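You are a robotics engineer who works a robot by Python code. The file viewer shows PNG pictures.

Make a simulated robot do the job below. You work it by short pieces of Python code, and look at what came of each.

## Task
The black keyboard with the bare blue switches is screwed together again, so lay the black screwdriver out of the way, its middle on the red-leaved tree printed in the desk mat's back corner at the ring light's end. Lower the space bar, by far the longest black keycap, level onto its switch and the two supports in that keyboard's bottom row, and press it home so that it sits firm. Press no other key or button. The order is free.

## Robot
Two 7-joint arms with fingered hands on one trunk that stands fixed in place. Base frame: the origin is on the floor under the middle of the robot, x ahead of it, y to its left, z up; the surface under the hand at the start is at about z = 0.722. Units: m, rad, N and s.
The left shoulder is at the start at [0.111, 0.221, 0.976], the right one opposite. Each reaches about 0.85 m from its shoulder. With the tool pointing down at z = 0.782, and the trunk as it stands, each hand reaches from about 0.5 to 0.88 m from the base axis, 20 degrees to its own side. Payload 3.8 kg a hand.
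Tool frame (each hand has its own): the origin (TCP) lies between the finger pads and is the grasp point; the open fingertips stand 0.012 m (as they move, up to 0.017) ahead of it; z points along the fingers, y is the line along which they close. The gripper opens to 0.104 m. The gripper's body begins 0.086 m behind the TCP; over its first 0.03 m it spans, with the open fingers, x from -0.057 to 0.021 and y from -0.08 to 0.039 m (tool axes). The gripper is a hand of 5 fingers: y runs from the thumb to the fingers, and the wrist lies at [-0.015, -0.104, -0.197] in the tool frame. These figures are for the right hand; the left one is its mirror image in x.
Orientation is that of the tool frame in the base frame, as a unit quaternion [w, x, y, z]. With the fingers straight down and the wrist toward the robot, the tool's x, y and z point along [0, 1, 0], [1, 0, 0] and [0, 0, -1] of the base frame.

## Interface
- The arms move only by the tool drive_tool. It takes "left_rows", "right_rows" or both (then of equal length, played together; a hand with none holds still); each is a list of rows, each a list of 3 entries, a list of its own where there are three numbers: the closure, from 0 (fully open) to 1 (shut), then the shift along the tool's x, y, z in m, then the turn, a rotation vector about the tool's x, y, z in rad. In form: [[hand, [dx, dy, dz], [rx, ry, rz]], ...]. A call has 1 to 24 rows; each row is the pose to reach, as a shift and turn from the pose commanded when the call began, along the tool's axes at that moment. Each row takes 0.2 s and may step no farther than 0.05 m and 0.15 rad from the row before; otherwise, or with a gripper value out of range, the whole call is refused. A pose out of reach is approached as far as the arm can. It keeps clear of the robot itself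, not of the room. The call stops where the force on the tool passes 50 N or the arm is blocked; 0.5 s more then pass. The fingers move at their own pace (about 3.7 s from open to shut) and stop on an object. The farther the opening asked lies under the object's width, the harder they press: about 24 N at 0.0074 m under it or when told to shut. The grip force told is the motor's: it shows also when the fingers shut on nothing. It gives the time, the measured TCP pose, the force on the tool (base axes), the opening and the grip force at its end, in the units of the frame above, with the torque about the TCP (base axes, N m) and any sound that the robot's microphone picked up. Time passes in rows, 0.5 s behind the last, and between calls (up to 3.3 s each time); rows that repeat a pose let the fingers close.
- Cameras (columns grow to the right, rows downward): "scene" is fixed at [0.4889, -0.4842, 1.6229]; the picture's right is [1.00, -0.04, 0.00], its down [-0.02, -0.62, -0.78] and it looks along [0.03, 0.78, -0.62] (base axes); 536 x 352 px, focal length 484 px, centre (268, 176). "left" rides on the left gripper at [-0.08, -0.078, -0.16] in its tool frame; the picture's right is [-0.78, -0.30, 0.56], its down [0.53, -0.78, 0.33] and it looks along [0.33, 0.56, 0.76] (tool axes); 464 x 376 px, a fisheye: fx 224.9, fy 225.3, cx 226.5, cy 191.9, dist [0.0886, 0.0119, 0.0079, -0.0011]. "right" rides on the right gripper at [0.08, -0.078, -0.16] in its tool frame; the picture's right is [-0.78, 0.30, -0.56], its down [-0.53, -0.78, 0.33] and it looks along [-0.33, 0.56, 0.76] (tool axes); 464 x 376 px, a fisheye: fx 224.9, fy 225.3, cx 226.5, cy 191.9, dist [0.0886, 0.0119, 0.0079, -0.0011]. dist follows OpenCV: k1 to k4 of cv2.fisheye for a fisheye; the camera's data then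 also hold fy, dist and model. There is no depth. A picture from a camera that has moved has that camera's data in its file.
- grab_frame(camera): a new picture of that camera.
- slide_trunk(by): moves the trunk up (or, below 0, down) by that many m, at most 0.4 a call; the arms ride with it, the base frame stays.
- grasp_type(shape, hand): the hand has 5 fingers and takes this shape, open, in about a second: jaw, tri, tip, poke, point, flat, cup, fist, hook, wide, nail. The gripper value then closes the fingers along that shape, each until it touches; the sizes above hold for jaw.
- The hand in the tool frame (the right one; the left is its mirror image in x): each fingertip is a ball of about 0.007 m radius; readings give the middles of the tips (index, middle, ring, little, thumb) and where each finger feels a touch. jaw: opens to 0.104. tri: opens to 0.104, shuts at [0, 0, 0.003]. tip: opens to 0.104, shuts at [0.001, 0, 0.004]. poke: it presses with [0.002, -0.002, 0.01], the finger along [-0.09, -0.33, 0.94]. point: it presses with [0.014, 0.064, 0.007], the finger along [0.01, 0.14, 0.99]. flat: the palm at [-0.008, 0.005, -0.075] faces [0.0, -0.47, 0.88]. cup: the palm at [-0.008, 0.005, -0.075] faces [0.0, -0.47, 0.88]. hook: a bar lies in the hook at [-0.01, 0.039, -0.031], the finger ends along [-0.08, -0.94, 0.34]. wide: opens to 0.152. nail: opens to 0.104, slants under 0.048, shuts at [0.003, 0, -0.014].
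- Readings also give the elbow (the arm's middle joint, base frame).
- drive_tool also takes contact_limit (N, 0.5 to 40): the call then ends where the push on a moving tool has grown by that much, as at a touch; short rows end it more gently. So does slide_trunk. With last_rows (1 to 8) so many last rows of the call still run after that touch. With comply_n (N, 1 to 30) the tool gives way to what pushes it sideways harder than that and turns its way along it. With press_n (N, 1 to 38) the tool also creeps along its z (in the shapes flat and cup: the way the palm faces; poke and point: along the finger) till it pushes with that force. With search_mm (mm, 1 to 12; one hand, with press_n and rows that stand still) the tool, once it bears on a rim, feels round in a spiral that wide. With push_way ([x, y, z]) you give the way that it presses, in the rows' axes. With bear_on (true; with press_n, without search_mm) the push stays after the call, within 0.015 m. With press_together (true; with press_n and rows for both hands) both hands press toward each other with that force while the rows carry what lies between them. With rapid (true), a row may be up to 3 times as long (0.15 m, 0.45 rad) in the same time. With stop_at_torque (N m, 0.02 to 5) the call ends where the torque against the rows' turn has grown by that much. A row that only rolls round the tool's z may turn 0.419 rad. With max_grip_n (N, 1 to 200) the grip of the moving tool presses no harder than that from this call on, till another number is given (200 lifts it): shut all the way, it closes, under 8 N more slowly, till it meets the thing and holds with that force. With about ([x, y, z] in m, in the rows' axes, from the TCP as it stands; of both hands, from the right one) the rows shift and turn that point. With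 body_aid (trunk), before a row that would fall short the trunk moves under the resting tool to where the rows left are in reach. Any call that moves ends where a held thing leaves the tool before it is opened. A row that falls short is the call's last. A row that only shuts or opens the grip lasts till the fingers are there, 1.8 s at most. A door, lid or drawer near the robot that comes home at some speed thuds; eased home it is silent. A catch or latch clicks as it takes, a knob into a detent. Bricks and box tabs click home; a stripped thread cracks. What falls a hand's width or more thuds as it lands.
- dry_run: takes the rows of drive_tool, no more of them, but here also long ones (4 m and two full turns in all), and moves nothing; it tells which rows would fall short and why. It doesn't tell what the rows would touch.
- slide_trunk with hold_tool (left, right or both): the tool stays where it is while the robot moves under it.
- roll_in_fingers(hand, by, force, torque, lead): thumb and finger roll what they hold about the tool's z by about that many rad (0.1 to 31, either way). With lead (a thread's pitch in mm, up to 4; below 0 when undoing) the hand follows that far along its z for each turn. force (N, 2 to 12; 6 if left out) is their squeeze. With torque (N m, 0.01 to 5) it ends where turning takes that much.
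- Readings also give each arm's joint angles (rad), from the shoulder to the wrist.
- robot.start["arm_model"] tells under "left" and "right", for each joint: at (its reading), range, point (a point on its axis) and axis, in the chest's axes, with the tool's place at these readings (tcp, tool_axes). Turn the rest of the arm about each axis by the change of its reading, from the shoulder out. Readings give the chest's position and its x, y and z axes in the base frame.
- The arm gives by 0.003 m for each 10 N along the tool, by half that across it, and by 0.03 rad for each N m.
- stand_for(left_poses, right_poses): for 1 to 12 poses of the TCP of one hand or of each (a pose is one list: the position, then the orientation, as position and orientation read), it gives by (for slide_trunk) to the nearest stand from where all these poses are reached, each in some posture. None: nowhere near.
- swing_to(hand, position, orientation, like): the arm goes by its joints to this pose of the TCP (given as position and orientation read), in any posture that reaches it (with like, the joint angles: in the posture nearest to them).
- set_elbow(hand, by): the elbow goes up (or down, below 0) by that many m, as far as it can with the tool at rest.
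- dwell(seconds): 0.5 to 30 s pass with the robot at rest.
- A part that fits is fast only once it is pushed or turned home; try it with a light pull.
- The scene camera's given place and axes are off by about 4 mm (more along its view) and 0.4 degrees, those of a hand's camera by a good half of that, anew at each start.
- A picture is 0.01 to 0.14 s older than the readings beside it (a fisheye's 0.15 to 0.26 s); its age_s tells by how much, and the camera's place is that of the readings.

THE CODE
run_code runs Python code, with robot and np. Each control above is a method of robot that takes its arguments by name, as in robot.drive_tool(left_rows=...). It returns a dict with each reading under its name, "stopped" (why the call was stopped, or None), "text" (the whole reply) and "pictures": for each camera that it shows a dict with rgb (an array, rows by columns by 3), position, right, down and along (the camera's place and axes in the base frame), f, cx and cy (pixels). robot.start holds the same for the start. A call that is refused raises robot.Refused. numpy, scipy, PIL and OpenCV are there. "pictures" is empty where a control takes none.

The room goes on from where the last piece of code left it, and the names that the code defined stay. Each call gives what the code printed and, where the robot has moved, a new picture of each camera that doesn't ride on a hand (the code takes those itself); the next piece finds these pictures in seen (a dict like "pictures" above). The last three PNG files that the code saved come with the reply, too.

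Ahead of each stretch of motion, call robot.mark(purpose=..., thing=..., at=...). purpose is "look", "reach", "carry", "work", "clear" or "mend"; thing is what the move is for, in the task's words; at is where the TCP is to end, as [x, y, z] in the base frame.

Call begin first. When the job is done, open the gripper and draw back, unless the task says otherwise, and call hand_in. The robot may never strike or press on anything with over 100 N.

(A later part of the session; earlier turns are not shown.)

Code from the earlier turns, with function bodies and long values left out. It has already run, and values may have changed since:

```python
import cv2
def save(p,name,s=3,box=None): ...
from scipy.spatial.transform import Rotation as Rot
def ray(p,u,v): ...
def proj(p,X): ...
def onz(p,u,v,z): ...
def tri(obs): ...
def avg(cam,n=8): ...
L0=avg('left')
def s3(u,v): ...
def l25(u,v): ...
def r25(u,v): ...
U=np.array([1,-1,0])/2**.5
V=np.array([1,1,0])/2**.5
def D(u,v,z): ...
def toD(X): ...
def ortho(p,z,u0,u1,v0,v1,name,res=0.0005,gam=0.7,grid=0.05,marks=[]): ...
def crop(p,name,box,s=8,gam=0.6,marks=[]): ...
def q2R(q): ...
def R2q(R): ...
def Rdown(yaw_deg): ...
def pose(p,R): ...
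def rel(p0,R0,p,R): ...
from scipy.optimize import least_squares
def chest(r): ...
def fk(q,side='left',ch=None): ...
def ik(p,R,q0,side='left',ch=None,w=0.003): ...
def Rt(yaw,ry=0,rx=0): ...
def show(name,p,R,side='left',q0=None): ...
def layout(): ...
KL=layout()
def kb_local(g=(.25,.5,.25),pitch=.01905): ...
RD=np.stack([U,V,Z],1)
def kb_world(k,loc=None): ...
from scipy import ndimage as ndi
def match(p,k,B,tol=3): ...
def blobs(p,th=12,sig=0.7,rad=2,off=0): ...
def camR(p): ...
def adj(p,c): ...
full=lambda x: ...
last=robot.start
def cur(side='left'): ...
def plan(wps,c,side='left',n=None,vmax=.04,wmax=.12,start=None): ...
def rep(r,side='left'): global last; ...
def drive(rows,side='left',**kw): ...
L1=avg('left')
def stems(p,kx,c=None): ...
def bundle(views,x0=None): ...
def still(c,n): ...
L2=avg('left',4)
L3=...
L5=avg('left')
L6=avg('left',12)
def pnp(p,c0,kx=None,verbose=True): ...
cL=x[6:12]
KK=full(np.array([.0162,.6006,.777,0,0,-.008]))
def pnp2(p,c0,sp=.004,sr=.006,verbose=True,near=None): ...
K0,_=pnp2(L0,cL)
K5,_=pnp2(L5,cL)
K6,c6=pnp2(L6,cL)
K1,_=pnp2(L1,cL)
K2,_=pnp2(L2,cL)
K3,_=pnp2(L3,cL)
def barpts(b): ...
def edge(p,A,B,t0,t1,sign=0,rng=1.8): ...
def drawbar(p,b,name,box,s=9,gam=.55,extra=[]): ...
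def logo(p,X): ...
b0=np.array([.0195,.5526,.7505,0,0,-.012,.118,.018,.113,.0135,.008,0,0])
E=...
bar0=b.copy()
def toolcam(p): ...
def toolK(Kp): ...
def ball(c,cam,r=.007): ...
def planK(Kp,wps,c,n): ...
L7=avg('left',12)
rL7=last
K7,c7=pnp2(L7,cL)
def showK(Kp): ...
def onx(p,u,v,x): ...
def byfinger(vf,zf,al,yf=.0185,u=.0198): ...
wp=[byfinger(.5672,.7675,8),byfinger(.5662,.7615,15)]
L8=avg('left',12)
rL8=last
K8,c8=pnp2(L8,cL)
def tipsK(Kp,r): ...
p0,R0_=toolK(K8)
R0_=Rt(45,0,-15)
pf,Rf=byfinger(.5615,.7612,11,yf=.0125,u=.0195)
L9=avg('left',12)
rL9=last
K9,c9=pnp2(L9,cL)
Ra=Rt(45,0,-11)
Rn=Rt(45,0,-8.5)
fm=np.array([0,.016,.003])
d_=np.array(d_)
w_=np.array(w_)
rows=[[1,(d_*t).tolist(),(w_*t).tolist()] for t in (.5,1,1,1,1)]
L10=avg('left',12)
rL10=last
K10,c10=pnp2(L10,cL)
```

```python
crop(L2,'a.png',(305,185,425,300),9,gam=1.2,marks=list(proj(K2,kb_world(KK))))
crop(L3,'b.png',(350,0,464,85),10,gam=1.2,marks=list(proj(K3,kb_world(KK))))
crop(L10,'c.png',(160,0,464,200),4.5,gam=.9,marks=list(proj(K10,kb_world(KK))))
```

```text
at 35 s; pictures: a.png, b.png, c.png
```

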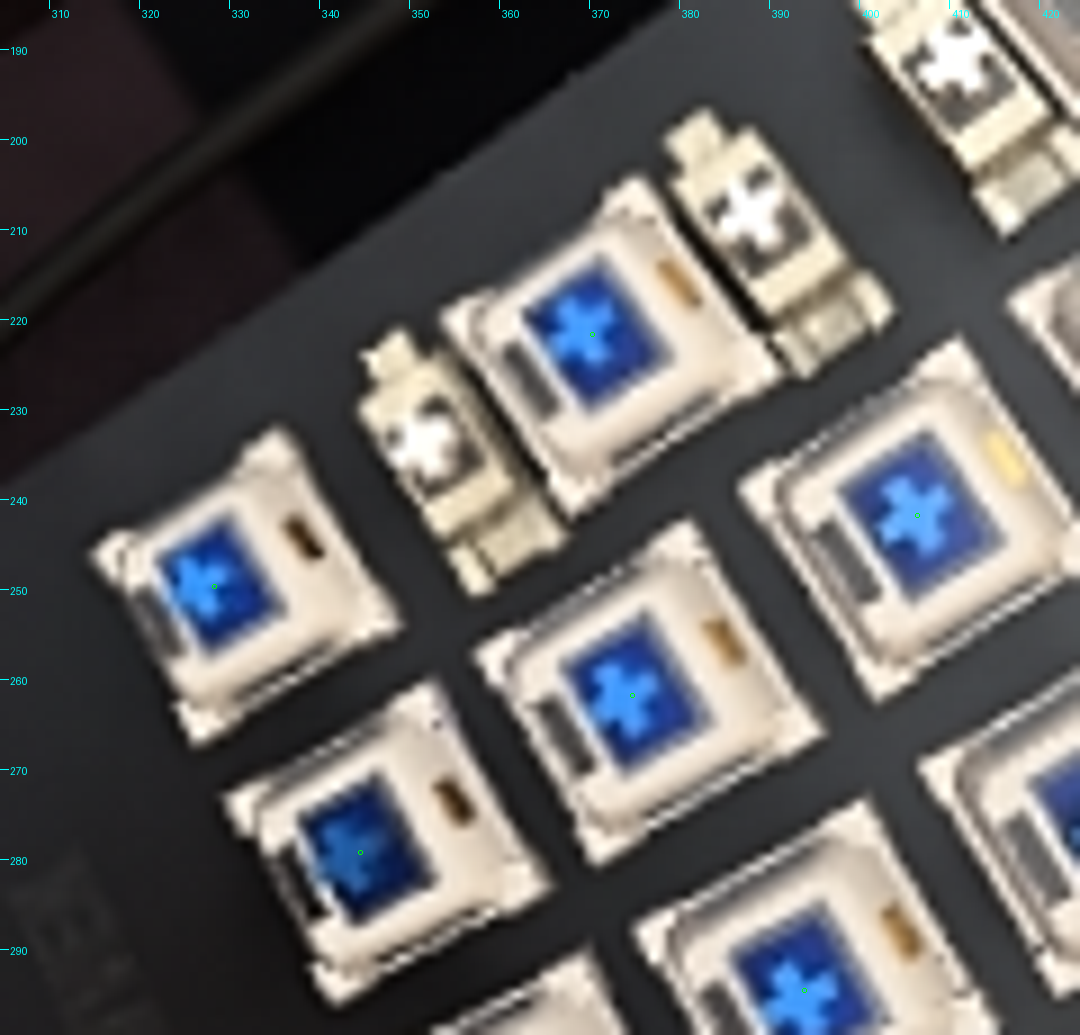

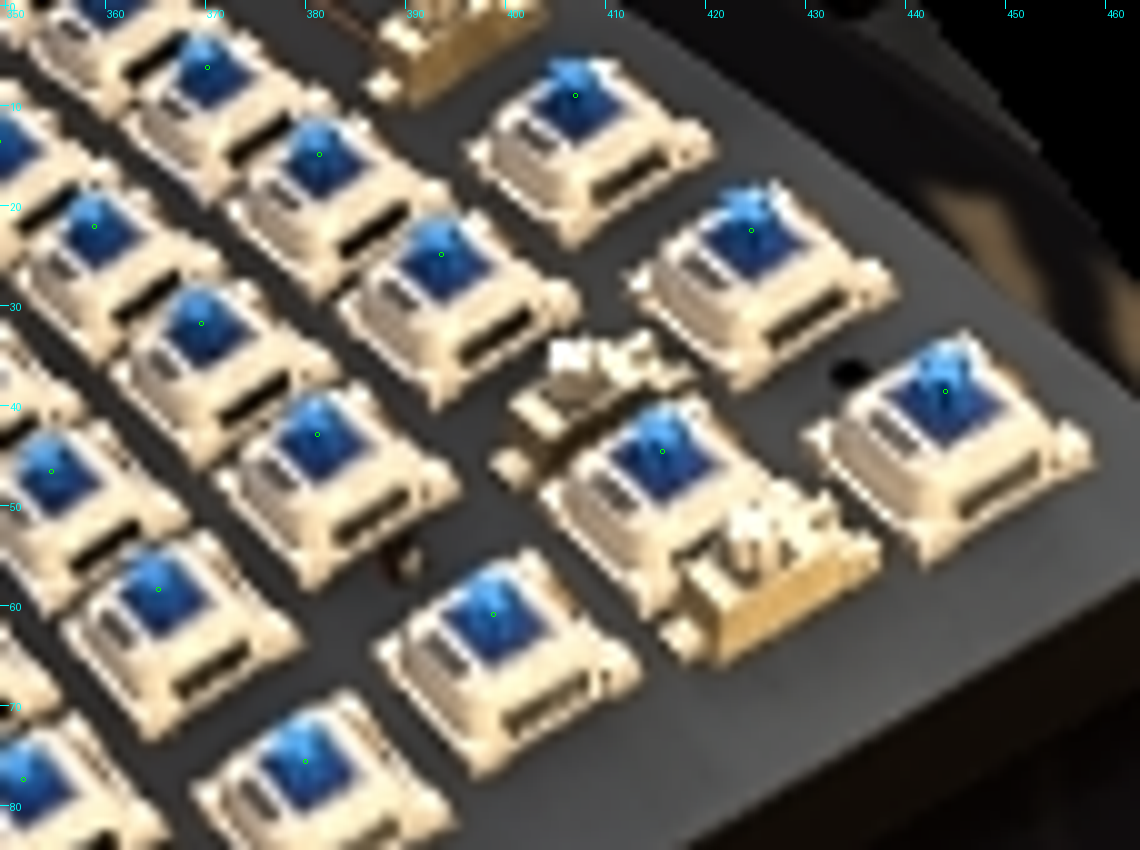

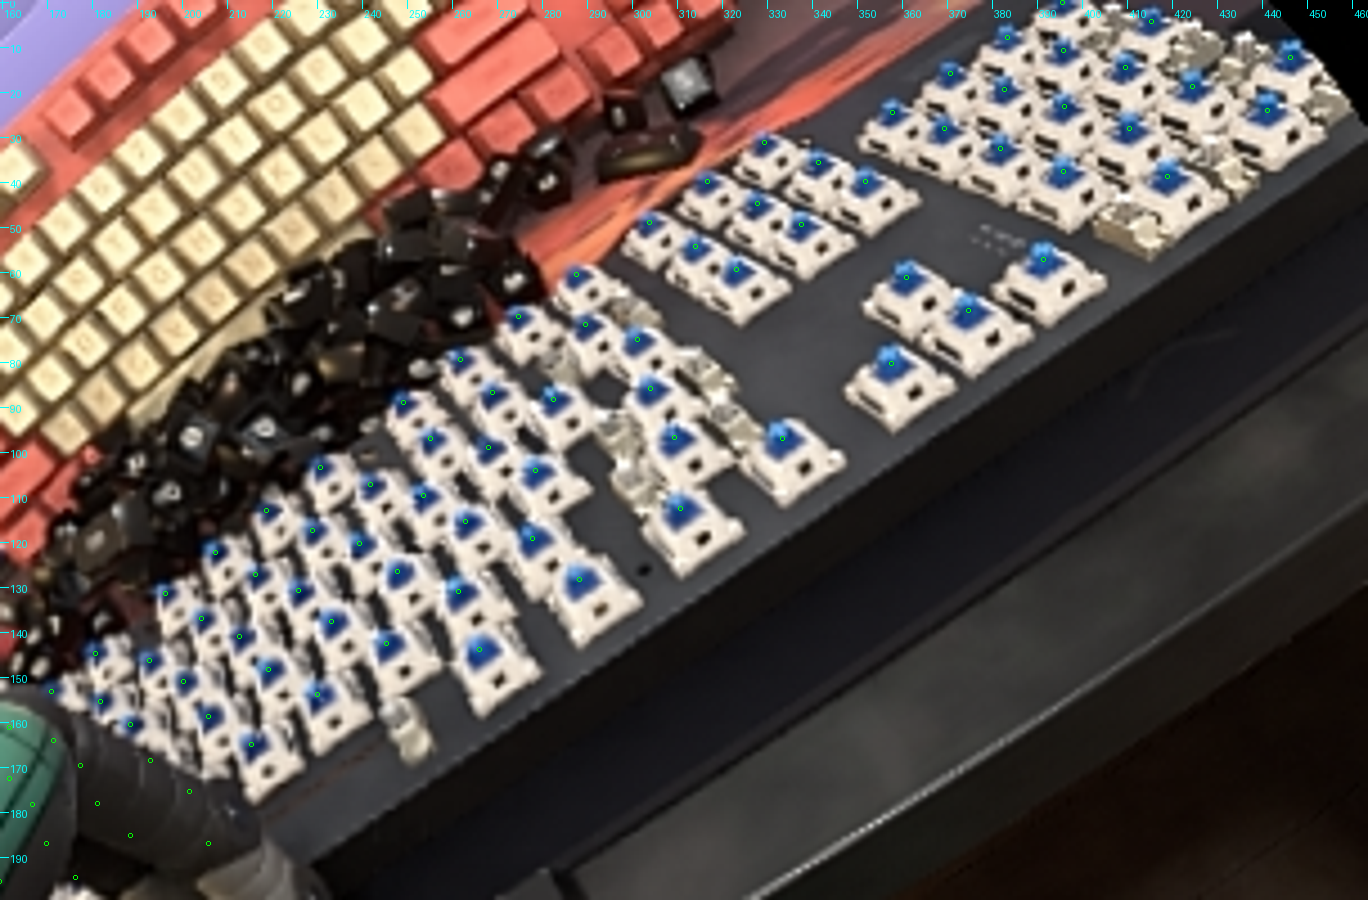

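```python
from scipy.interpolate import RegularGridInterpolator
def silh(tx,ty,res=.1):
    N=500; im=np.zeros((N,N),np.uint8); c=N/2
    def poly(pts): cv2.fillConvexPoly(im,cv2.convexHull(np.round((np.array(pts)/res+c)*16).astype(np.int32)),1,shift=4)
    rect=lambda a,b:np.array([(-a,-b),(a,-b),(a,b),(-a,b)])/2
    poly(rect(7,6.2))
    for a,b in [(4.1,1.25),(1.25,4.1)]: poly(np.r_[rect(a,b),rect(a,b)+3.7*np.array([tx,ty])])
    yy,xx=np.nonzero(im); return (xx.mean()-c)*res*1e-3,(yy.mean()-c)*res*1e-3
gs=np.linspace(-4,4,41); SI=RegularGridInterpolator((gs,gs),np.array([[silh(a,b) for b in gs] for a in gs]),bounds_error=False,fill_value=None)
W0=kb_world(KK); RK=RD@Rot.from_rotvec(KK[3:6]).as_matrix(); OK_=RD@KK[:3]
def kbp(x,y,z): return OK_+RK@np.array([x,y,z])
def blobX(p,i,sc):
    d=toD(W0[i]-p['position']); o=SI(d[:,:2]/-d[:,2:]); return W0[i]+sc*(o[:,:1]*U+o[:,1:]*V)
def leds(p,off,idx):
    g=np.asarray(p['rgb'],float)[...,2]; I=[];B=[]
    for i in idx:
        X=W0[i]+RK@off; d=toD(X-p['position']); dist=np.linalg.norm(d)
        if d[1]/-d[2]<.05 or dist>.29 or (np.hypot(d[0],d[1])/-d[2]>1.3 and KL[i,1]>0): continue
        ok=True; X0=X.copy()
        for it in range(3):
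            q=proj(p,X); s=.0021/dist*p['f']
            if not(5<q[0]<458 and 5<q[1]<370): ok=False;break
            a=np.linspace(-1,1,15); xx,yy=np.meshgrid(a,a); m=xx**2+yy**2<=1
            e1=proj(p,X+.001*U)-q; e1/=np.linalg.norm(e1); e2=np.array([-e1[1],e1[0]])
            Q=q+xx[...,None]*e1*s*1.35+yy[...,None]*e2*s
            Iv=ndi.map_coordinates(g,[Q[...,1],Q[...,0]],order=1); hi=np.percentile(Iv[m],85); lo=Iv[m].min()
            if hi<150 or hi-lo<35: ok=False;break
            w=np.clip(hi-.35*(hi-lo)-Iv,0,None)*m; q2=(w[...,None]*Q).sum((0,1))/w.sum(); X=onz(p,q2[0],q2[1],X[2])
        if ok and np.linalg.norm(X-X0)<.0015: I.append(i);B.append(q2)
    return np.array(I,int),np.array(B).reshape(-1,2)
ia=4 # right alt
print('led rel', toD(onz(K6,287.7,168.7,.775)-W0[ia])*1000, toD(onz(K7,273.6,156.5,.775)-W0[ia])*1000,toD(onz(K2,379.8,216,.775)-W0[103])*1000)
led0=np.array([0,-.0058,-.002])
def observe(p):
    i,b=stems(p,KK); e=np.linalg.norm(proj(p,W0[i])-b,axis=1); ok=e<1.8; i,b=i[ok],b[ok]
    d=toD(W0[i]-p['position']); ok=np.hypot(d[:,0],d[:,1])/-d[:,2]<1.9; i,b=i[ok],b[ok]
    il,bl=leds(p,led0,i); return dict(p=p,i=i,b=b,il=il,bl=bl)
VW={n:observe(p) for n,p in dict(K0=K0,K1=K1,K2=K2,K3=K3,K5=K5,K6=K6,K7=K7,K8=K8,K9=K9,K10=K10).items()}
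NOM=dict(K0=L0,K1=L1,K2=L2,K3=L3,K5=L5,K6=L6,K7=L7,K8=L8,K9=L9,K10=L10)
print({n:(len(v['i']),len(v['il'])) for n,v in VW.items()})
names=list(VW)
def intr(p,a): q=dict(p); q['f']=224.9+a[0];q['fy']=225.3+a[0]+a[1];q['cx']=226.5+a[2];q['cy']=191.9+a[3];q['dist']=np.array([.0886+a[4],.0119,.0079,-.0011]); return q
def fB(x,free,parts=False):
    r=[];pp={}
    for j,n in enumerate(names):
        v=VW[n]; e=x[18+6*j:24+6*j]; p=intr(adj(NOM[n],e),x[4:9])
        a=(proj(p,blobX(p,v['i'],x[0]))-v['b']).ravel(); b=(proj(p,W0[v['il']]+RK@x[1:4])-v['bl']).ravel()
        pp[n]=(np.round(1.48*np.median(abs(a)),3),np.round(1.48*np.median(abs(b)),3) if len(b) else None)
        r+=[a/.13,b/.13,(e[:3]-x[9:12]-camR(p).T@x[15:18])/.0015,(e[3:]-x[12:15])/.003]
    r+=[[(x[0]-1)/.3],x[4:9]/(np.array([1,.3,1,1,.005])*free),x[9:12]/.003,x[12:15]/.005,x[15:18]/.003]
    return pp if parts else np.concatenate(r)
def cof(n,p): 
    R=camR(NOM[n]); return np.r_[R.T@(p['position']-NOM[n]['position']),Rot.from_matrix(R.T@camR(p)).as_rotvec()]
x0=np.r_[1,led0,np.zeros(5),cL,np.zeros(3),np.concatenate([cof(n,VW[n]['p']) for n in names])]
xs=np.r_[.1,[.001]*3,1,1,1,1,.005,np.ones(len(x0)-9)*.002]
sol={}
for free in (1e-3,1):
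    s=least_squares(fB,x0,args=(free,),x_scale=xs,loss='cauchy',f_scale=2.); x=s.x; sol[free]=x
    print('cost',s.cost,'sc',x[0],'led',x[1:4]*1000,'intr',x[4:9],'mount',x[9:15]*1000,'off',x[15:18]*1000); print((x[18:].reshape(-1,6)-x[9:15])*1000); print(fB(x,free,True))
```

```text
led rel [ 0.1738 -6.9715 -2.    ] [ 0.0596 -7.2561 -2.    ] [-0.1068 -5.8058 -2.    ]
{'K0': (88, 0), 'K1': (19, 14), 'K2': (13, 7), 'K3': (38, 0), 'K5': (79, 0), 'K6': (75, 2), 'K7': (78, 0), 'K8': (19, 0), 'K9': (35, 0), 'K10': (51, 0)}
cost 505.88060138559104 sc 1.6795327087546967 led [-0.009  -5.9773 -3.2045] intr [-0. -0. -0. -0.  0.] mount [ 1.4239 -0.8779 -1.9608  0.5573  6.1693  1.2012] off [0.0185 0.157  0.8925]
[[-2.6396  0.0268  1.2925 -1.9687  3.3422 -0.5451]
 [ 0.1389  0.1568  0.88   -0.2167  0.6545 -0.9391]
 [-0.0516  0.2262 -0.9706 -0.1567 -0.4432  0.5452]
 [-1.5484 -1.809  -1.0712  3.9355  1.2879 -1.1508]
 [ 0.7376  1.5301 -0.8004  4.2113 -1.5954 -1.7638]
 [ 1.1036 -0.6428  0.0646  0.6782 -7.3656  5.3682]
 [-0.3926  1.2569 -2.6623  2.0495 -0.6262 -1.639 ]
 [-1.8335 -2.1911 -0.8649 -7.985   5.8081  4.5267]
 [-0.7491 -0.2953 -0.9897 -1.1799  0.5781 -1.2243]
 [-1.0258 -1.1282 -0.6427 -1.8786 -0.9243  0.9326]]
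{'K0': (np.float64(0.095), None), 'K1': (np.float64(0.059), np.float64(0.151)), 'K2': (np.float64(0.065), np.float64(0.068)), 'K3': (np.float64(0.147), None), 'K5': (np.float64(0.132), None), 'K6': (np.float64(0.102), np.float64(0.087)), 'K7': (np.float64(0.132), None), 'K8': (np.float64(0.21), None), 'K9': (np.float64(0.135), None), 'K10': (np.float64(0.187), None)}
cost 486.05488396181727 sc 0.847938892492172 led [-0.0345 -5.9512 -3.3993] intr [ 0.292   0.0553 -1.4961 -0.8092  0.0024] mount [ 0.775  -0.8915 -2.1835  2.6067  3.8368  0.7008] off [-0.026   0.1241  1.2289]
[[-3.2618 -0.3676  0.4827 -1.4535  1.6041 -0.603 ]
 [-0.1686  0.0392  0.4667  0.1661  0.5623 -1.8577]
 [-0.0594  0.0539 -1.1673 -0.2544 -0.4645  0.204 ]
 [-1.8647 -1.9903 -1.4294  3.5414  1.5726 -0.3442]
 [-0.1594  1.2839 -1.5489  4.2684 -1.5431 -1.5381]
 [ 0.6592 -0.8653 -0.1252  0.4719 -6.7877  5.7593]
 [-0.5621  1.141  -2.7653  1.8094 -0.3322 -1.427 ]
 [-1.8239 -2.0614 -0.8412 -7.9585  6.1209  4.8777]
 [-0.7537 -0.1151 -1.0527 -0.9572  0.734  -1.2813]
 [-1.033  -0.9602 -0.7029 -1.5237 -0.8434  0.7806]]
{'K0': (np.float64(0.09), None), 'K1': (np.float64(0.049), np.float64(0.117)), 'K2': (np.float64(0.088), np.float64(0.081)), 'K3': (np.float64(0.118), None), 'K5': (np.float64(0.136), None), 'K6': (np.float64(0.107), np.float64(0.161)), 'K7': (np.float64(0.127), None), 'K8': (np.float64(0.213), None), 'K9': (np.float64(0.14), None), 'K10': (np.float64(0.182), None)}
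at 35 s; pictures: none, as the robot has not moved
```

```python
led0=np.array([0,-.006,-.0042])
def observe(p):
    i,b=stems(p,KK); e=np.linalg.norm(proj(p,W0[i])-b,axis=1); ok=e<1.5; i,b=i[ok],b[ok]
    d=toD(W0[i]-p['position']); ok=np.hypot(d[:,0],d[:,1])/-d[:,2]<2.6; i,b=i[ok],b[ok]
    il,bl=leds(p,led0,i); return dict(p=p,i=i,b=b,il=il,bl=bl)
import inspect
def leds(p,off,idx):
    g=np.asarray(p['rgb'],float)[...,2]; I=[];B=[]
    for i in idx:
        X=W0[i]+RK@off; d=toD(X-p['position']); dist=np.linalg.norm(d)
        if d[1]/-d[2]<.05 or dist>.30 or (np.hypot(d[0],d[1])/-d[2]>1.75 and KL[i,1]>0): continue
        ok=True; q0=proj(p,X)
        for it in range(4):
            q=proj(p,X); s=.0021/dist*p['f']
            if not(5<q[0]<458 and 5<q[1]<370): ok=False;break
            a=np.linspace(-1,1,15); xx,yy=np.meshgrid(a,a); m=xx**2+yy**2<=1
            e1=proj(p,X+.001*U)-q; e1/=np.linalg.norm(e1); e2=np.array([-e1[1],e1[0]])
            Q=q+xx[...,None]*e1*s*1.35+yy[...,None]*e2*s
            Iv=ndi.map_coordinates(g,[Q[...,1],Q[...,0]],order=1); hi=np.percentile(Iv[m],85); lo=Iv[m].min()
            if hi<150 or hi-lo<35: ok=False;break
            w=np.clip(hi-.35*(hi-lo)-Iv,0,None)*m; q2=(w[...,None]*Q).sum((0,1))/w.sum(); X=onz(p,q2[0],q2[1],X[2])
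        if ok and np.linalg.norm(q2-q0)<1.6: I.append(i);B.append(q2)
    return np.array(I,int),np.array(B).reshape(-1,2)
VW={n:observe(VW[n]['p']) for n in names}
print({n:(len(v['i']),len(v['il'])) for n,v in VW.items()})
# case front top edge
def kbedge(p,segs,y=-.0152,z=-.008):
    A,B=kbp(-.13,y,z),kbp(.30,y,z); out=[]
    for a,b in segs:
        q=proj(p,np.array([kbp(a,y,z),kbp(b,y,z)]))
        if q.min()<5 or q[:,0].max()>456 or q[:,1].max()>370: continue
        o=edge(p,A,B,(a+.13)/.43,(b+.13)/.43,rng=1.8); out.append((o[0],o[1],-.13+.43*o[2],o[3],o[4]))
    return out
for n in names:
    VW[n]['ke']=kbedge(VW[n]['p'],[(a,a+.03) for a in (np.arange(.025,.24,.03) if n not in('K5',) else np.arange(-.12,.1,.03))]) if n in('K5','K6','K7','K8','K9','K10') else []
    print(n,[(round(o[3],2),round(o[4])) for o in VW[n]['ke']])
EF=[('bFL','bFR',.62,.8),('bFL','bFR',.8,.97),('tFL','tFR',.62,.8),('tFL','tFR',.8,.97),('tBL','tBR',.66,.82),('tBL','tBR',.82,.96),('tFR','tBR',.15,.85),('bFR','bBR',.15,.8)]
EB=[e[1:] for e in E if e[0] is K5]
Pp=barpts(bar0)
for n in names:
    L_=EF if n in('K6','K7','K8','K9','K10') else EB if n=='K5' else []
    VW[n]['be']=[(a,c)+edge(VW[n]['p'],Pp[a],Pp[c],t0,t1,rng=1.9) for a,c,t0,t1 in L_]
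    VW[n]['lg']=logo(VW[n]['p'],Pp['c']) if n in('K5','K6','K7','K8','K9') else None
    print(n,[(round(o[5],2),round(o[6])) for o in VW[n]['be']])
```

```text
{'K0': (88, 0), 'K1': (19, 14), 'K2': (13, 7), 'K3': (38, 0), 'K5': (79, 0), 'K6': (75, 52), 'K7': (79, 67), 'K8': (66, 19), 'K9': (71, 30), 'K10': (74, 44)}
K0 []
K1 []
K2 []
K3 []
K5 [(np.float64(-0.6), -80), (np.float64(-0.55), -70), (np.float64(-0.5), -68), (np.float64(-0.45), -61), (np.float64(-0.45), -54), (np.float64(-0.45), -52), (np.float64(-0.4), -52)]
K6 [(np.float64(-0.45), -39), (np.float64(-0.45), -40), (np.float64(-0.4), -43), (np.float64(-0.6), -40), (np.float64(-0.5), -42), (np.float64(-0.6), -39), (np.float64(-0.6), -37), (np.float64(-0.6), -32)]
K7 [(np.float64(-0.55), -36), (np.float64(-0.55), -40), (np.float64(-0.6), -49), (np.float64(-0.65), -46), (np.float64(-0.7), -43), (np.float64(-0.75), -39), (np.float64(-0.75), -38), (np.float64(-0.7), -32)]
K8 [(np.float64(-0.15), -28), (np.float64(-0.15), -31), (np.float64(-0.25), -37), (np.float64(-0.35), -37), (np.float64(-0.4), -34), (np.float64(-0.4), -32), (np.float64(-0.5), -33), (np.float64(-0.5), -30)]
K9 [(np.float64(-0.35), -31), (np.float64(-0.35), -34), (np.float64(-0.45), -39), (np.float64(-0.55), -38), (np.float64(-0.55), -38), (np.float64(-0.6), -34), (np.float64(-0.65), -34), (np.float64(-0.65), -29)]
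K10 [(np.float64(-0.4), -32), (np.float64(-0.45), -34), (np.float64(-0.55), -41), (np.float64(-0.6), -41), (np.float64(-0.6), -38), (np.float64(-0.65), -37), (np.float64(-0.65), -34), (np.float64(-0.65), -32)]
K0 []
K1 []
K2 []
K3 []
K5 [(np.float64(-0.05), -55), (np.float64(0.1), -32), (np.float64(0.05), 61), (np.float64(0.15), 52), (np.float64(-0.05), 40), (np.float64(-0.1), -51), (np.float64(0.15), -34)]
K6 [(np.float64(-0.0), 16), (np.float64(-0.0), 17), (np.float64(0.05), -16), (np.float64(-0.05), -20), (np.float64(0.05), 27), (np.float64(-0.0), 25), (np.float64(-0.05), -27), (np.float64(-0.15), 27)]
K7 [(np.float64(-0.15), 22), (np.float64(-0.1), 21), (np.float64(-0.1), -16), (np.float64(-0.05), -18), (np.float64(-0.1), 22), (np.float64(-0.1), 21), (np.float64(-0.15), -28), (np.float64(-0.2), 25)]
K8 [(np.float64(-0.1), 21), (np.float64(-0.05), 20), (np.float64(0.3), -29), (np.float64(0.4), -15), (np.float64(-0.2), 17), (np.float64(-0.25), 14), (np.float64(-0.5), -19), (np.float64(-0.05), 17)]
K9 [(np.float64(-0.1), 19), (np.float64(-0.4), 17), (np.float64(0.25), -20), (np.float64(-0.25), -12), (np.float64(-0.25), 16), (np.float64(-0.65), 18), (np.float64(-0.5), -21), (np.float64(0.05), 22)]
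K10 [(np.float64(-0.55), 20), (np.float64(-1.05), 20), (np.float64(-0.1), -15), (np.float64(-0.8), -14), (np.float64(-0.7), 17), (np.float64(-1.3), 17), (np.float64(-0.1), -21), (np.float64(0.5), 19)]
at 35 s; pictures: none, as the robot has not moved
```

```python
from scipy.stats import trim_mean
def edge(p,A,B,t0,t1,sign=0,rng=1.8):
    g=((np.asarray(p['rgb'],float)/255)**2.2).mean(2)*1000; ts=np.linspace(t0,t1,41); X=A+ts[:,None]*(B-A); q=proj(p,X); d=proj(p,X+1e-3*(B-A))-q; d/=np.linalg.norm(d,axis=1)[:,None]; n=np.stack([-d[:,1],d[:,0]],1)
    os=np.arange(-rng-1,rng+1.01,.025); Q=q[:,None]+os[None,:,None]*n[:,None]
    I=ndi.map_coordinates(g,[Q[...,1],Q[...,0]],order=3)
    pr=np.sort(I,axis=0)[4:28].mean(0); gr=ndi.gaussian_filter1d(pr,14,order=1)*40
    a=np.abs(gr) if sign==0 else sign*gr; a[np.abs(os)>rng]=0; j=a.argmax()
    return q[20]+os[j]*n[20],n[20],ts[20],os[j],gr[j]
SG=[1,1,-1,-1,1,1,-1,1]
for n in names:
    v=VW[n]
    v['ke']=kbedge(v['p'],[(a,a+.03) for a in (np.arange(.025,.24,.03) if n!='K5' else np.arange(-.12,.1,.03))]) if n in('K5','K6','K7','K8','K9','K10') else []
    L_=EF if n in('K6','K7','K8','K9','K10') else EB if n=='K5' else []
    v['be']=[(a,c)+edge(v['p'],Pp[a],Pp[c],t0,t1,rng=1.9,sign=SG[j] if n!='K5' else 0) for j,(a,c,t0,t1) in enumerate(L_)]
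NV=len(names); oB=18+6*NV
def kbres(p,v,x):
    a=(proj(p,blobX(p,v['i'],x[0]))-v['b']).ravel(); b=(proj(p,W0[v['il']]+RK@x[1:4])-v['bl']).ravel()
    c=np.array([(proj(p,kbp(o[2],x[oB],x[oB+1]))-o[0])@o[1] for o in v['ke']])
    return a,b,c
def fC(x,free,parts=False):
    r=[];pp={}; bb=x[oB+2:oB+15]
    for j,n in enumerate(names):
        v=VW[n]; e=x[18+6*j:24+6*j]; p=intr(adj(NOM[n],e),x[4:9]); a,b,c=kbres(p,v,x)
        b2=bb.copy()
        if n=='K9': b2[[0,1,5]]+=x[oB+15:oB+18]
        if n=='K10': b2[[0,1,5]]+=x[oB+18:oB+21]
        d=np.zeros(0)
        if v['be']:
            Pq=barpts(b2); d=np.array([(proj(p,Pq[o[0]]+o[4]*(Pq[o[1]]-Pq[o[0]]))-o[2])@o[3] for o in v['be']])
        g=np.zeros(0) if v['lg'] is None else proj(p,Pq['c'])-v['lg']
        if parts: pp[n]=(p,[round(1.48*np.median(abs(t)),3) if len(t) else None for t in (a,b,c)],np.round(d,2),np.round(g,2))
        r+=[a/.2,b/.12,c/.07,d/.12,g/.25,(e[:3]-x[9:12]-camR(p).T@x[15:18])/.0015,(e[3:]-x[12:15])/.003]
    r+=[[(x[0]-1)/.3],x[4:9]/(np.array([1,.3,1,1,.005])*free),x[9:12]/.003,x[12:15]/.005,x[15:18]/.003,bb[3:5]/.001,(bb[6:]-b0[6:])/[.001,.001,.003,.003,.003,.0005,.0005]]
    return pp if parts else np.concatenate(r)
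x0=np.r_[sol[1e-3],-.015,-.008,bar0,np.zeros(6)]; xs=np.r_[.1,[.001]*3,1,1,1,1,.005,np.ones(len(x0)-9)*.002]
solC={}
for free in (1e-3,1):
    s=least_squares(fC,x0,args=(free,),x_scale=xs,loss='cauchy',f_scale=2.,max_nfev=40); x=s.x; solC[free]=x
    print('cost',s.cost,'sc',x[0],'led',x[1:4]*1000,'intr',x[4:9],'mount',x[9:15]*1000,'off',x[15:18]*1000); print((x[18:oB].reshape(-1,6)-x[9:15])*1000)
    print('edge',x[oB:oB+2]*1000,'bar',x[oB+2:oB+15]*1000,x[oB+15:]*1000)
    for n,t in fC(x,free,True).items(): print(n,toD(t[0]['position'])*1000,[None if a is None else float(a) for a in t[1]],t[2],t[3])
```

```text
cost 613.7564022355798 sc 1.1715752443140683 led [-0.0084 -6.0255 -3.3883] intr [ 0. -0. -0. -0.  0.] mount [ 1.5243 -0.9023 -1.9114  0.288   6.1871  1.6384] off [0.1382 0.191  0.8098]
[[ -1.9558   0.0411   1.0236  -1.5959   1.657   -0.5244]
 [  0.0989   0.292    0.9336   0.3307   0.9303  -1.7984]
 [ -0.1616   0.3497  -0.8454   0.3205   0.6124  -0.6944]
 [ -1.507   -2.1455  -1.076    2.8166   1.1309  -0.5095]
 [  0.2206   1.1718  -0.6682   3.2033   0.0647  -1.7264]
 [  0.7823  -1.0953   0.1394  -0.6809  -6.5528   6.277 ]
 [ -0.4379   0.8776  -2.5988   0.4328  -0.637   -0.5496]
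 [ -2.1196  -2.9339  -0.7834 -11.8952   7.7416   6.3381]
 [ -0.4255  -0.0589  -0.735   -0.6841  -0.2874  -0.7584]
 [ -0.6382  -0.7522  -0.2363  -0.5306  -1.7338   0.846 ]]
edge [-14.3508  -7.2371] bar [ 19.8597 552.1836 748.9398  -0.0123  -0.78    -0.3216 117.5681  17.1335
 111.3608  12.5001   9.2046   0.5465   0.7383] [ 0.0158 -0.5001 19.7762  0.4427 -0.4479 33.5492]
K0 [ -26.145   483.3647 1202.3024] [0.1, None, None] [] []
K1 [276.785  613.6975 958.4465] [0.083, 0.104, None] [] []
K2 [279.9895 635.8871 908.2344] [0.119, 0.093, None] [] []
K3 [-226.82    696.2033  943.2505] [0.152, None, None] [] []
K5 [-217.5849  705.4705 1056.0505] [0.136, None, 0.036] [ 0.04 -0.08  0.05 -0.09  0.09  0.19 -1.18] [-0.42  0.19]
K6 [100.0375 472.2082 967.7423] [0.142, 0.078, 0.099] [ 0.03 -0.07 -0.05  0.05 -0.09  0.02 -0.05  0.07] [-0.84  0.46]
K7 [102.7733 473.3502 935.2296] [0.162, 0.114, 0.052] [ 0.    0.   -0.05  0.04 -0.06  0.01 -0.16  0.1 ] [-0.43  0.29]
K8 [101.8448 430.3231 896.3653] [0.234, 0.094, 0.061] [ 0.08  0.07 -0.   -0.04  0.01  0.07  0.05  0.03] [-0.66  0.48]
K9 [102.0984 439.7199 904.071 ] [0.193, 0.074, 0.078] [ 0.02 -0.09 -0.11  0.07 -0.03  0.09  0.05  0.01] [-0.97  0.73]
K10 [102.4881 446.109  911.2437] [0.231, 0.087, 0.044] [ 0.08 -0.19 -0.05  0.21 -0.04  0.01  0.12 -0.13] []
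cost 575.8801069359818 sc 0.9652900212998055 led [-0.0178 -6.0182 -3.5352] intr [ 0.1288 -0.1214 -0.5568 -1.1558  0.0026] mount [ 1.115  -0.9743 -2.0311  4.3306  5.9038  0.8923] off [0.0531 0.1804 1.0535]
[[ -2.0235  -0.3305   0.6907  -1.502    0.4889  -0.2335]
 [ -0.0738   0.3316   0.5189   0.594    0.8291  -3.5579]
 [ -0.0737   0.2808  -1.0801   0.0696   0.2309  -1.5317]
 [ -1.7457  -2.1663  -1.3567   2.3851   1.7143  -0.047 ]
 [ -0.3048   0.9305  -1.1901   2.6426   0.36    -1.3661]
 [  0.4882  -1.1233   0.0521  -0.4857  -5.8324   6.6501]
 [ -0.5698   0.9208  -2.6627   0.7685  -0.2047  -0.3284]
 [ -2.2208  -2.7704  -0.8334 -11.3096   8.2315   6.299 ]
 [ -0.5037   0.0939  -0.7921  -0.0212  -0.026   -0.6057]
 [ -0.6836  -0.6247  -0.3256   0.0272  -1.6378   0.9365]]
edge [-14.324   -7.4179] bar [ 19.8273 552.1795 748.6919  -0.0125  -0.8385   0.181  117.4431  17.232
 111.1983  12.5514   9.1966   0.5297   0.7081] [ 0.0081 -0.4817 20.0815  0.4512 -0.4584 34.2661]
K0 [ -25.9664  483.5175 1203.06  ] [0.097, None, None] [] []
K1 [276.6869 613.756  959.2291] [0.069, 0.114, None] [] []
K2 [279.9959 635.8416 908.7309] [0.132, 0.095, None] [] []
K3 [-226.813   696.3749  943.9984] [0.127, None, None] [] []
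K5 [-217.4481  705.6073 1057.2107] [0.139, None, 0.047] [ 0.05 -0.09  0.07 -0.09  0.08  0.2  -1.08] [-0.33  0.21]
K6 [ 99.6131 472.3809 968.3232] [0.133, 0.078, 0.102] [ 0.04 -0.07 -0.05  0.06 -0.1   0.01 -0.04  0.08] [-0.73  0.39]
K7 [102.4288 473.4279 935.6799] [0.148, 0.098, 0.075] [-0.    0.   -0.05  0.04 -0.07  0.   -0.18  0.09] [-0.34  0.21]
K8 [101.4569 430.2069 896.731 ] [0.217, 0.102, 0.081] [ 0.08  0.08 -0.01 -0.03  0.01  0.08  0.05  0.03] [-0.57  0.4 ]
K9 [101.7371 439.6279 904.4403] [0.174, 0.076, 0.079] [ 0.02 -0.09 -0.11  0.07 -0.03  0.1   0.05  0.01] [-0.86  0.65]
K10 [102.1756 446.0239 911.6293] [0.227, 0.07, 0.072] [ 0.08 -0.19 -0.05  0.2  -0.04  0.01  0.12 -0.12] []
at 35 s; pictures: none, as the robot has not moved
```

```python
XC=solC[1e-3]; cL=XC[9:15].copy(); parts=fC(XC,1e-3,True); K10=parts['K10'][0]
barD=XC[oB+2:oB+15].copy(); b10=barD.copy(); b10[[0,1,5]]+=XC[oB+18:oB+21]; b10[3:5]=0
def loc(Lp,verbose=True,exclude=()):
    p,c=pnp2(Lp,cL,verbose=False)
    for it in range(2):
        v=observe(p); v['ke']=kbedge(p,[(a,a+.03) for a in np.arange(.075,.24,.03)],y=XC[oB],z=XC[oB+1])
        def f(e):
            a,b,c_=kbres(adj(Lp,e),v,XC); return np.r_[a/.2,b/.12,c_/.07,(e-cL)[:3]/.002,(e-cL)[3:]/.005]
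        s=least_squares(f,c,x_scale=.002,loss='cauchy',f_scale=2.); c=s.x; p=adj(Lp,c)
    if verbose: print('loc',[(len(t),round(float(1.48*np.median(abs(t))),2)) for t in kbres(p,v,XC) if len(t)],(c-cL)*1000)
    return p
def bT(b): return RD@b[:3],RD@Rot.from_rotvec(b[3:6]).as_matrix()
def carry_b(b,Ka,Kb):
    P_,R_=bT(b); M=camR(Kb)@camR(Ka).T; o=b.copy(); o[:3]=RD.T@(Kb['position']+M@(P_-Ka['position'])); o[3:6]=Rot.from_matrix(RD.T@M@R_).as_rotvec(); return o
def tool_for(b,Kp,uvz,rot=(0,0,-.008)):
    p,R=toolK(Kp); P_,R_=bT(b); M=RD@Rot.from_rotvec(rot).as_matrix()@R_.T; return RD@np.array(uvz)+M@(p-P_),M@R
Kt=loc(L10); print(toD(Kt['position']-K10['position'])*1000); showK(K10); print(b10*1000)
wp=[tool_for(b10,K10,b10[:3]+[0,0,.014],b10[3:6]),tool_for(b10,K10,b10[:3]+[0,.004,.036],(0,0,.02)),tool_for(b10,K10,(.018,.578,.793),(0,0,0)),tool_for(b10,K10,(.0162,.5985,.791)),tool_for(b10,K10,(.0162,.6006,.786))]
rows=planK(K10,wp,1,16)
t=robot.dry_run(left_rows=rows)['text'];print(t)
if t.startswith('every'):
    robot.mark(purpose='carry',thing='space bar',at=(wp[-1][0]-[0,0,.008]).tolist())
    r=drive(rows)
    L11=avg('left',12);rL11=last
    K11=loc(L11);showK(K11);tipsK(K11,last); b11=carry_b(b10,K10,K11); print(b11[:6]*1000)
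    drawbar(K11,b11,'a.png',(185,150,315,280),8)
    crop(K11,'b.png',(185,150,315,280),8,gam=.7)
```

```text
loc [(136, 0.24), (80, 0.07), (6, 0.02)] [-0.3596 -0.8356 -0.5075 -0.9955 -3.2998  0.8972]
[ 0.3515 -0.1786  0.052 ]
toolK [ 19.7387 549.012  765.396 ] rot [154.5216   2.9273   0.5542]
[ 20.3024 551.7357 748.9398   0.       0.      33.2275 117.5681  17.1335
 111.3608  12.5001   9.2046   0.5465   0.7383]
every row is in reach
left fingertips at the last pose, as now bent (base frame): [[0.45, 0.415, 0.8], [0.438, 0.427, 0.8], [0.406, 0.42, 0.864], [0.397, 0.428, 0.869], [0.427, 0.405, 0.797]]
t 36.1 stopped stopped in row 5 (left hand): the held thing left the tool; the commanded pose is now the measured one | uvz [0.0192 0.5495 0.7823] F [-0.1, -1.1, 0.6] w 0.0079 g 0.1
    left_orientation: [0.029, 0.382, 0.921, 0.071]
    left_torque: [-0.03, 0.0, 0.03]
    left_shape: tri
    left_fingertips: [[-0.0097, 0.0103, 0.0036], [0.0095, 0.0099, 0.0034], [0.0253, -0.0071, -0.0567], [0.0363, -0.0084, -0.0631], [0.0003, -0.0094, 0.0029]]
    left_joint angles: [-0.89, 1.972, 0.258, 2.251, 0.375, -1.26, 2.311]
    left_elbow: [0.1668, 0.4885, 1.1912]
    left joints allow a turn about the tool's z of: [6.283, -1.047]
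    trunk travel left (down, up): [-0.231, 0.226]
    chest position: [0.0098, -0.0002, 1.1574]
    chest axes: [[0.991, 0.0, -0.1341], [0.0, 1.0, 0.0], [0.1341, 0.0, 0.991]]
    stopped in row 5 (left hand): the held thing left the tool; the commanded pose is now the measured one
loc [(148, 0.22), (116, 0.08), (6, 0.03)] [ 0.1326  0.8751  0.6412 -0.9039 -0.4399  1.6826]
toolK [ 19.2367 549.0671 781.8085] rot [152.3197   4.3082   0.6404]
tips [[ 28.9178 559.8035 779.7719]
 [  9.7189 559.3592 779.9903]
 [ 18.927  540.2157 777.5171]]
None
[ 19.7773 551.7547 765.3456  -2.1791   1.4045  33.4231]
at 36 s; pictures: scene, a.png, b.png
```

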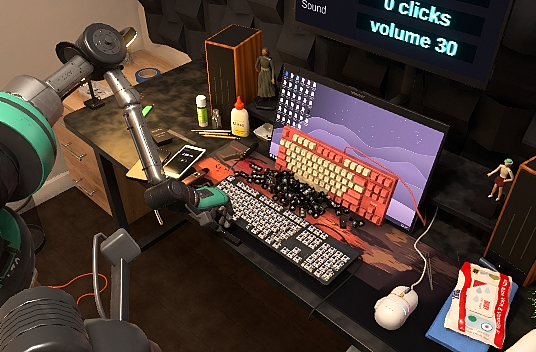

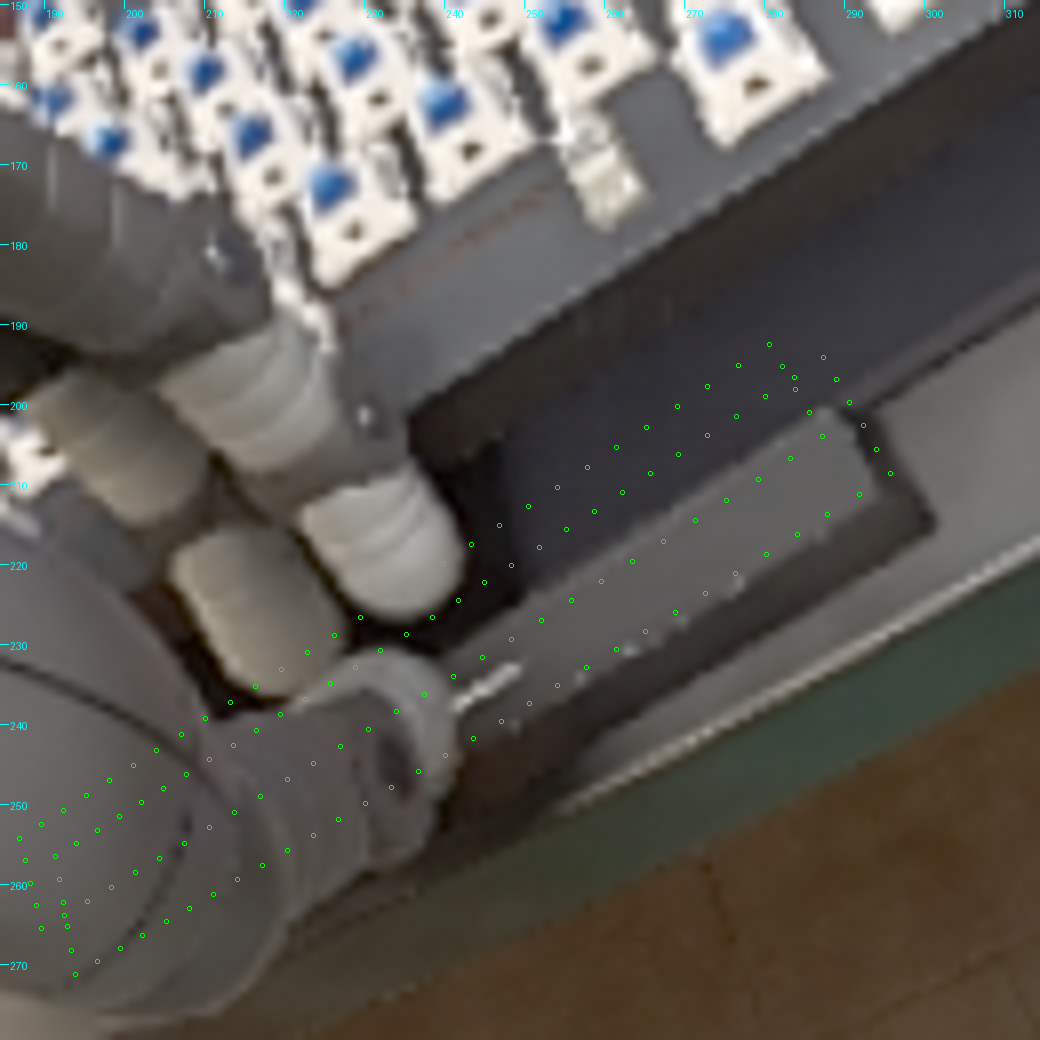

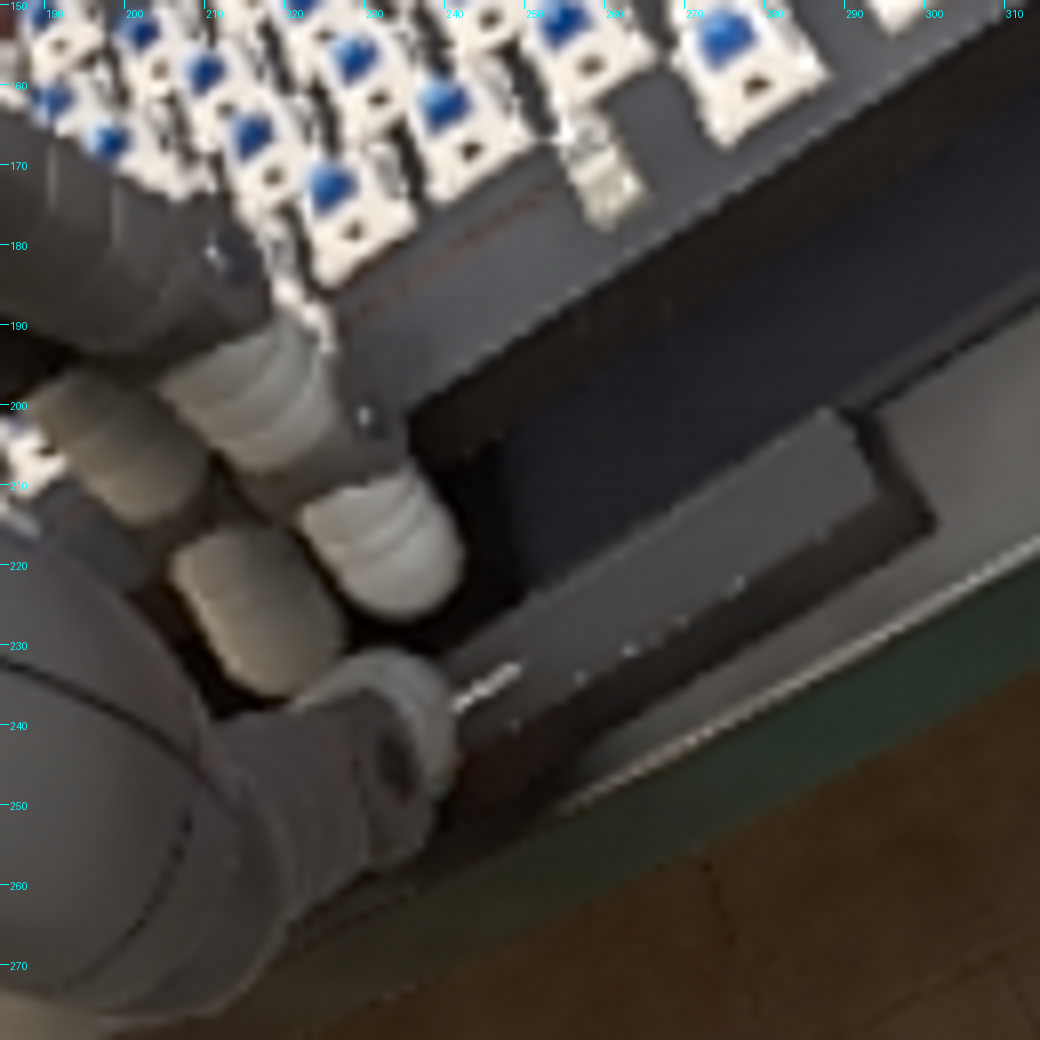

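```python
for n,r_ in [('K7',rL7),('K8',rL8),('K9',rL9),('K10',rL10)]:
    Kp=parts[n][0]; print(n); showK(Kp); tipsK(Kp,r_); p,R=toolK(Kp)
    if r_.get('left_touch'): print('touchK',[toD(p+R@np.array(t))*1000 for t in r_['left_touch'] if t is not None])
p,R=toolK(parts['K2'][0]); print('mat touch',toD(p+R@[-0.0129,0.0235,0.0123]))
def fitbar(p,b,free=(0,1,5),EL=None,SGs=None,rng=1.9,verbose=True):
    EL=EL or EF; SGs=SGs or SG; b=b.copy(); free=list(free)
    for it in range(3):
        Pp=barpts(b); ob=[(a,c)+edge(p,Pp[a],Pp[c],t0,t1,rng=rng,sign=SGs[j]) for j,(a,c,t0,t1) in enumerate(EL)]
        def f(y):
            b2=b.copy(); b2[free]=y; Pq=barpts(b2); return np.array([(proj(p,Pq[o[0]]+o[4]*(Pq[o[1]]-Pq[o[0]]))-o[2])@o[3] for o in ob])
        s=least_squares(f,b[free],x_scale=.001,loss='soft_l1',f_scale=.2); b[free]=s.x
    if verbose: print('bar',b[:6]*1000,'res',np.round(s.fun,2))
    return b
bnow=fitbar(K11,b10)
# mat edge heights from two views
def lineobs(p,v,z,u0,u1,sign,rng=1.3):
    o=edge(p,D(u0,v,z),D(u1,v,z),0,1,sign=sign,rng=rng); o_,d_=ray(p,*o[0]); d_=toD(d_);o_=toD(o_); t=d_[1]/-d_[2]; return o_[1]+t*(o_[2]-.75),t,o[3]
for nm,v,z,sg in [('mat bottom',.5635,.7495,1),('mat top',.5635,.7525,-1)]:
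    A=np.array([lineobs(parts[n][0],v,z,.10,.16,sg) for n in ('K6','K7','K8','K9','K10')]); print(nm,A.T)
```

```text
K7
toolK [ 20.5642 553.1501 775.2868] rot [ 5.0158 -1.8252  3.1594]
tips [[ 29.8108 572.2986 771.4997]
 [ 10.714  571.0364 771.8587]
 [ 20.0324 533.5656 771.7875]]
[None, [0.0088, 0.0317, 0.004], None, None, None]
touchK [array([ 11.6712, 584.8418, 771.4297])]
K8
toolK [ 19.3017 547.6287 761.7025] rot [255.8904   2.9134  -1.4046]
tips [[ 28.6248 567.0844 762.7353]
 [ 10.7263 567.1949 763.2277]
 [ 18.658  529.5281 753.4542]]
None
K9
toolK [ 19.3006 549.2476 763.1588] rot [200.6451   3.3361   0.4632]
tips [[ 28.3881 565.8457 763.3399]
 [ 10.4886 564.9296 763.317 ]
 [ 20.1979 536.3763 759.2113]]
[None, None, None, None, [0.004, -0.0131, 0.0088]]
touchK [array([ 15.2727, 538.1611, 751.9376])]
K10
toolK [ 19.7387 549.012  765.396 ] rot [154.5216   2.9273   0.5542]
tips [[ 27.424  563.6708 764.2153]
 [ 10.8241 562.6852 764.0103]
 [ 19.6375 537.6141 761.9004]]
[[-0.0077, 0.0089, 0.0071], [0.0096, 0.0084, 0.0062], None, None, [0.0007, -0.0051, 0.0037]]
touchK [array([ 27.4148, 558.9046, 759.7283]), array([ 10.1177, 558.2586, 760.5903]), array([ 19.0294, 544.5416, 760.9572])]
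mat touch [0.3857 0.7354 0.7532]
bar [ 20.0443 551.9653 748.9398   0.       0.      36.4713] res [ 0.03 -0.16  0.    0.17 -0.05  0.02  0.01 -0.01]
mat bottom [[0.5624 0.5624 0.5621 0.5622 0.5623]
 [0.4141 0.481  0.9005 0.7951 0.7203]
 [0.85   0.85   0.825  0.825  0.85  ]]
mat top [[0.5643 0.5642 0.5648 0.5647 0.5646]
 [0.4231 0.4906 0.9185 0.8111 0.735 ]
 [0.2    0.525  0.925  0.8    0.7   ]]
at 36 s; pictures: none, as the robot has not moved
```

```python
wp=[byfinger(.5665,.772,12,yf=.0195,u=.020),byfinger(.5662,.7627,14.5,yf=.0195,u=.020)]
print([toD(w[0]) for w in wp])
rows=planK(K11,wp,.75,9)
robot.mark(purpose='mend',thing='space bar',at=wp[1][0].tolist())
r=drive(rows,contact_limit=2.0,max_grip_n=8)
L12=avg('left',12);rL12=last
K12=loc(L12);showK(K12);tipsK(K12,last)
bnow=fitbar(K12,bnow)
drawbar(K12,bnow,'a.png',(185,150,315,280),8)
```

```text
[array([0.02  , 0.5466, 0.7717]), array([0.02  , 0.5464, 0.7615])]
t 38.2 stopped None | uvz [0.0209 0.5478 0.762 ] F [-0.7, 0.6, -0.2] w 0.0256 g 0.1
    left_orientation: [0.049, 0.379, 0.917, 0.116]
    left_torque: [-0.01, 0.03, -0.01]
    left_shape: tri
    left_fingertips: [[-0.0088, 0.02, 0.005], [0.0083, 0.0198, 0.0039], [0.0257, -0.0073, -0.0549], [0.036, -0.0091, -0.0625], [-0.0004, -0.0206, 0.003]]
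    left_joint angles: [-1.086, 2.072, 0.326, 2.218, 0.253, -1.363, 2.484]
    left_elbow: [0.1979, 0.4742, 1.1762]
    left joints allow a turn about the tool's z of: [5.934, -0.698]
    trunk travel left (down, up): [-0.231, 0.226]
    chest position: [0.01, -0.0001, 1.1574]
    chest axes: [[0.991, 0.0, -0.1342], [0.0, 1.0, 0.0], [0.1342, 0.0, 0.991]]
loc [(132, 0.22), (50, 0.07), (6, 0.03)] [-3.396  -2.4031 -1.9672 -8.978   3.5429  2.0406]
toolK [ 19.9867 545.97   765.9011] rot [241.9084  -2.5618   2.9478]
tips [[ 28.733  566.6083 765.8632]
 [ 11.6314 566.106  766.8338]
 [ 20.4597 526.6896 758.0548]]
None
bar [ 20.0759 552.0174 748.9398   0.       0.      30.9537] res [ 0.15  0.02 -0.1  -0.05 -0.03  0.02  0.04 -0.04]
at 38 s; pictures: scene, a.png
```

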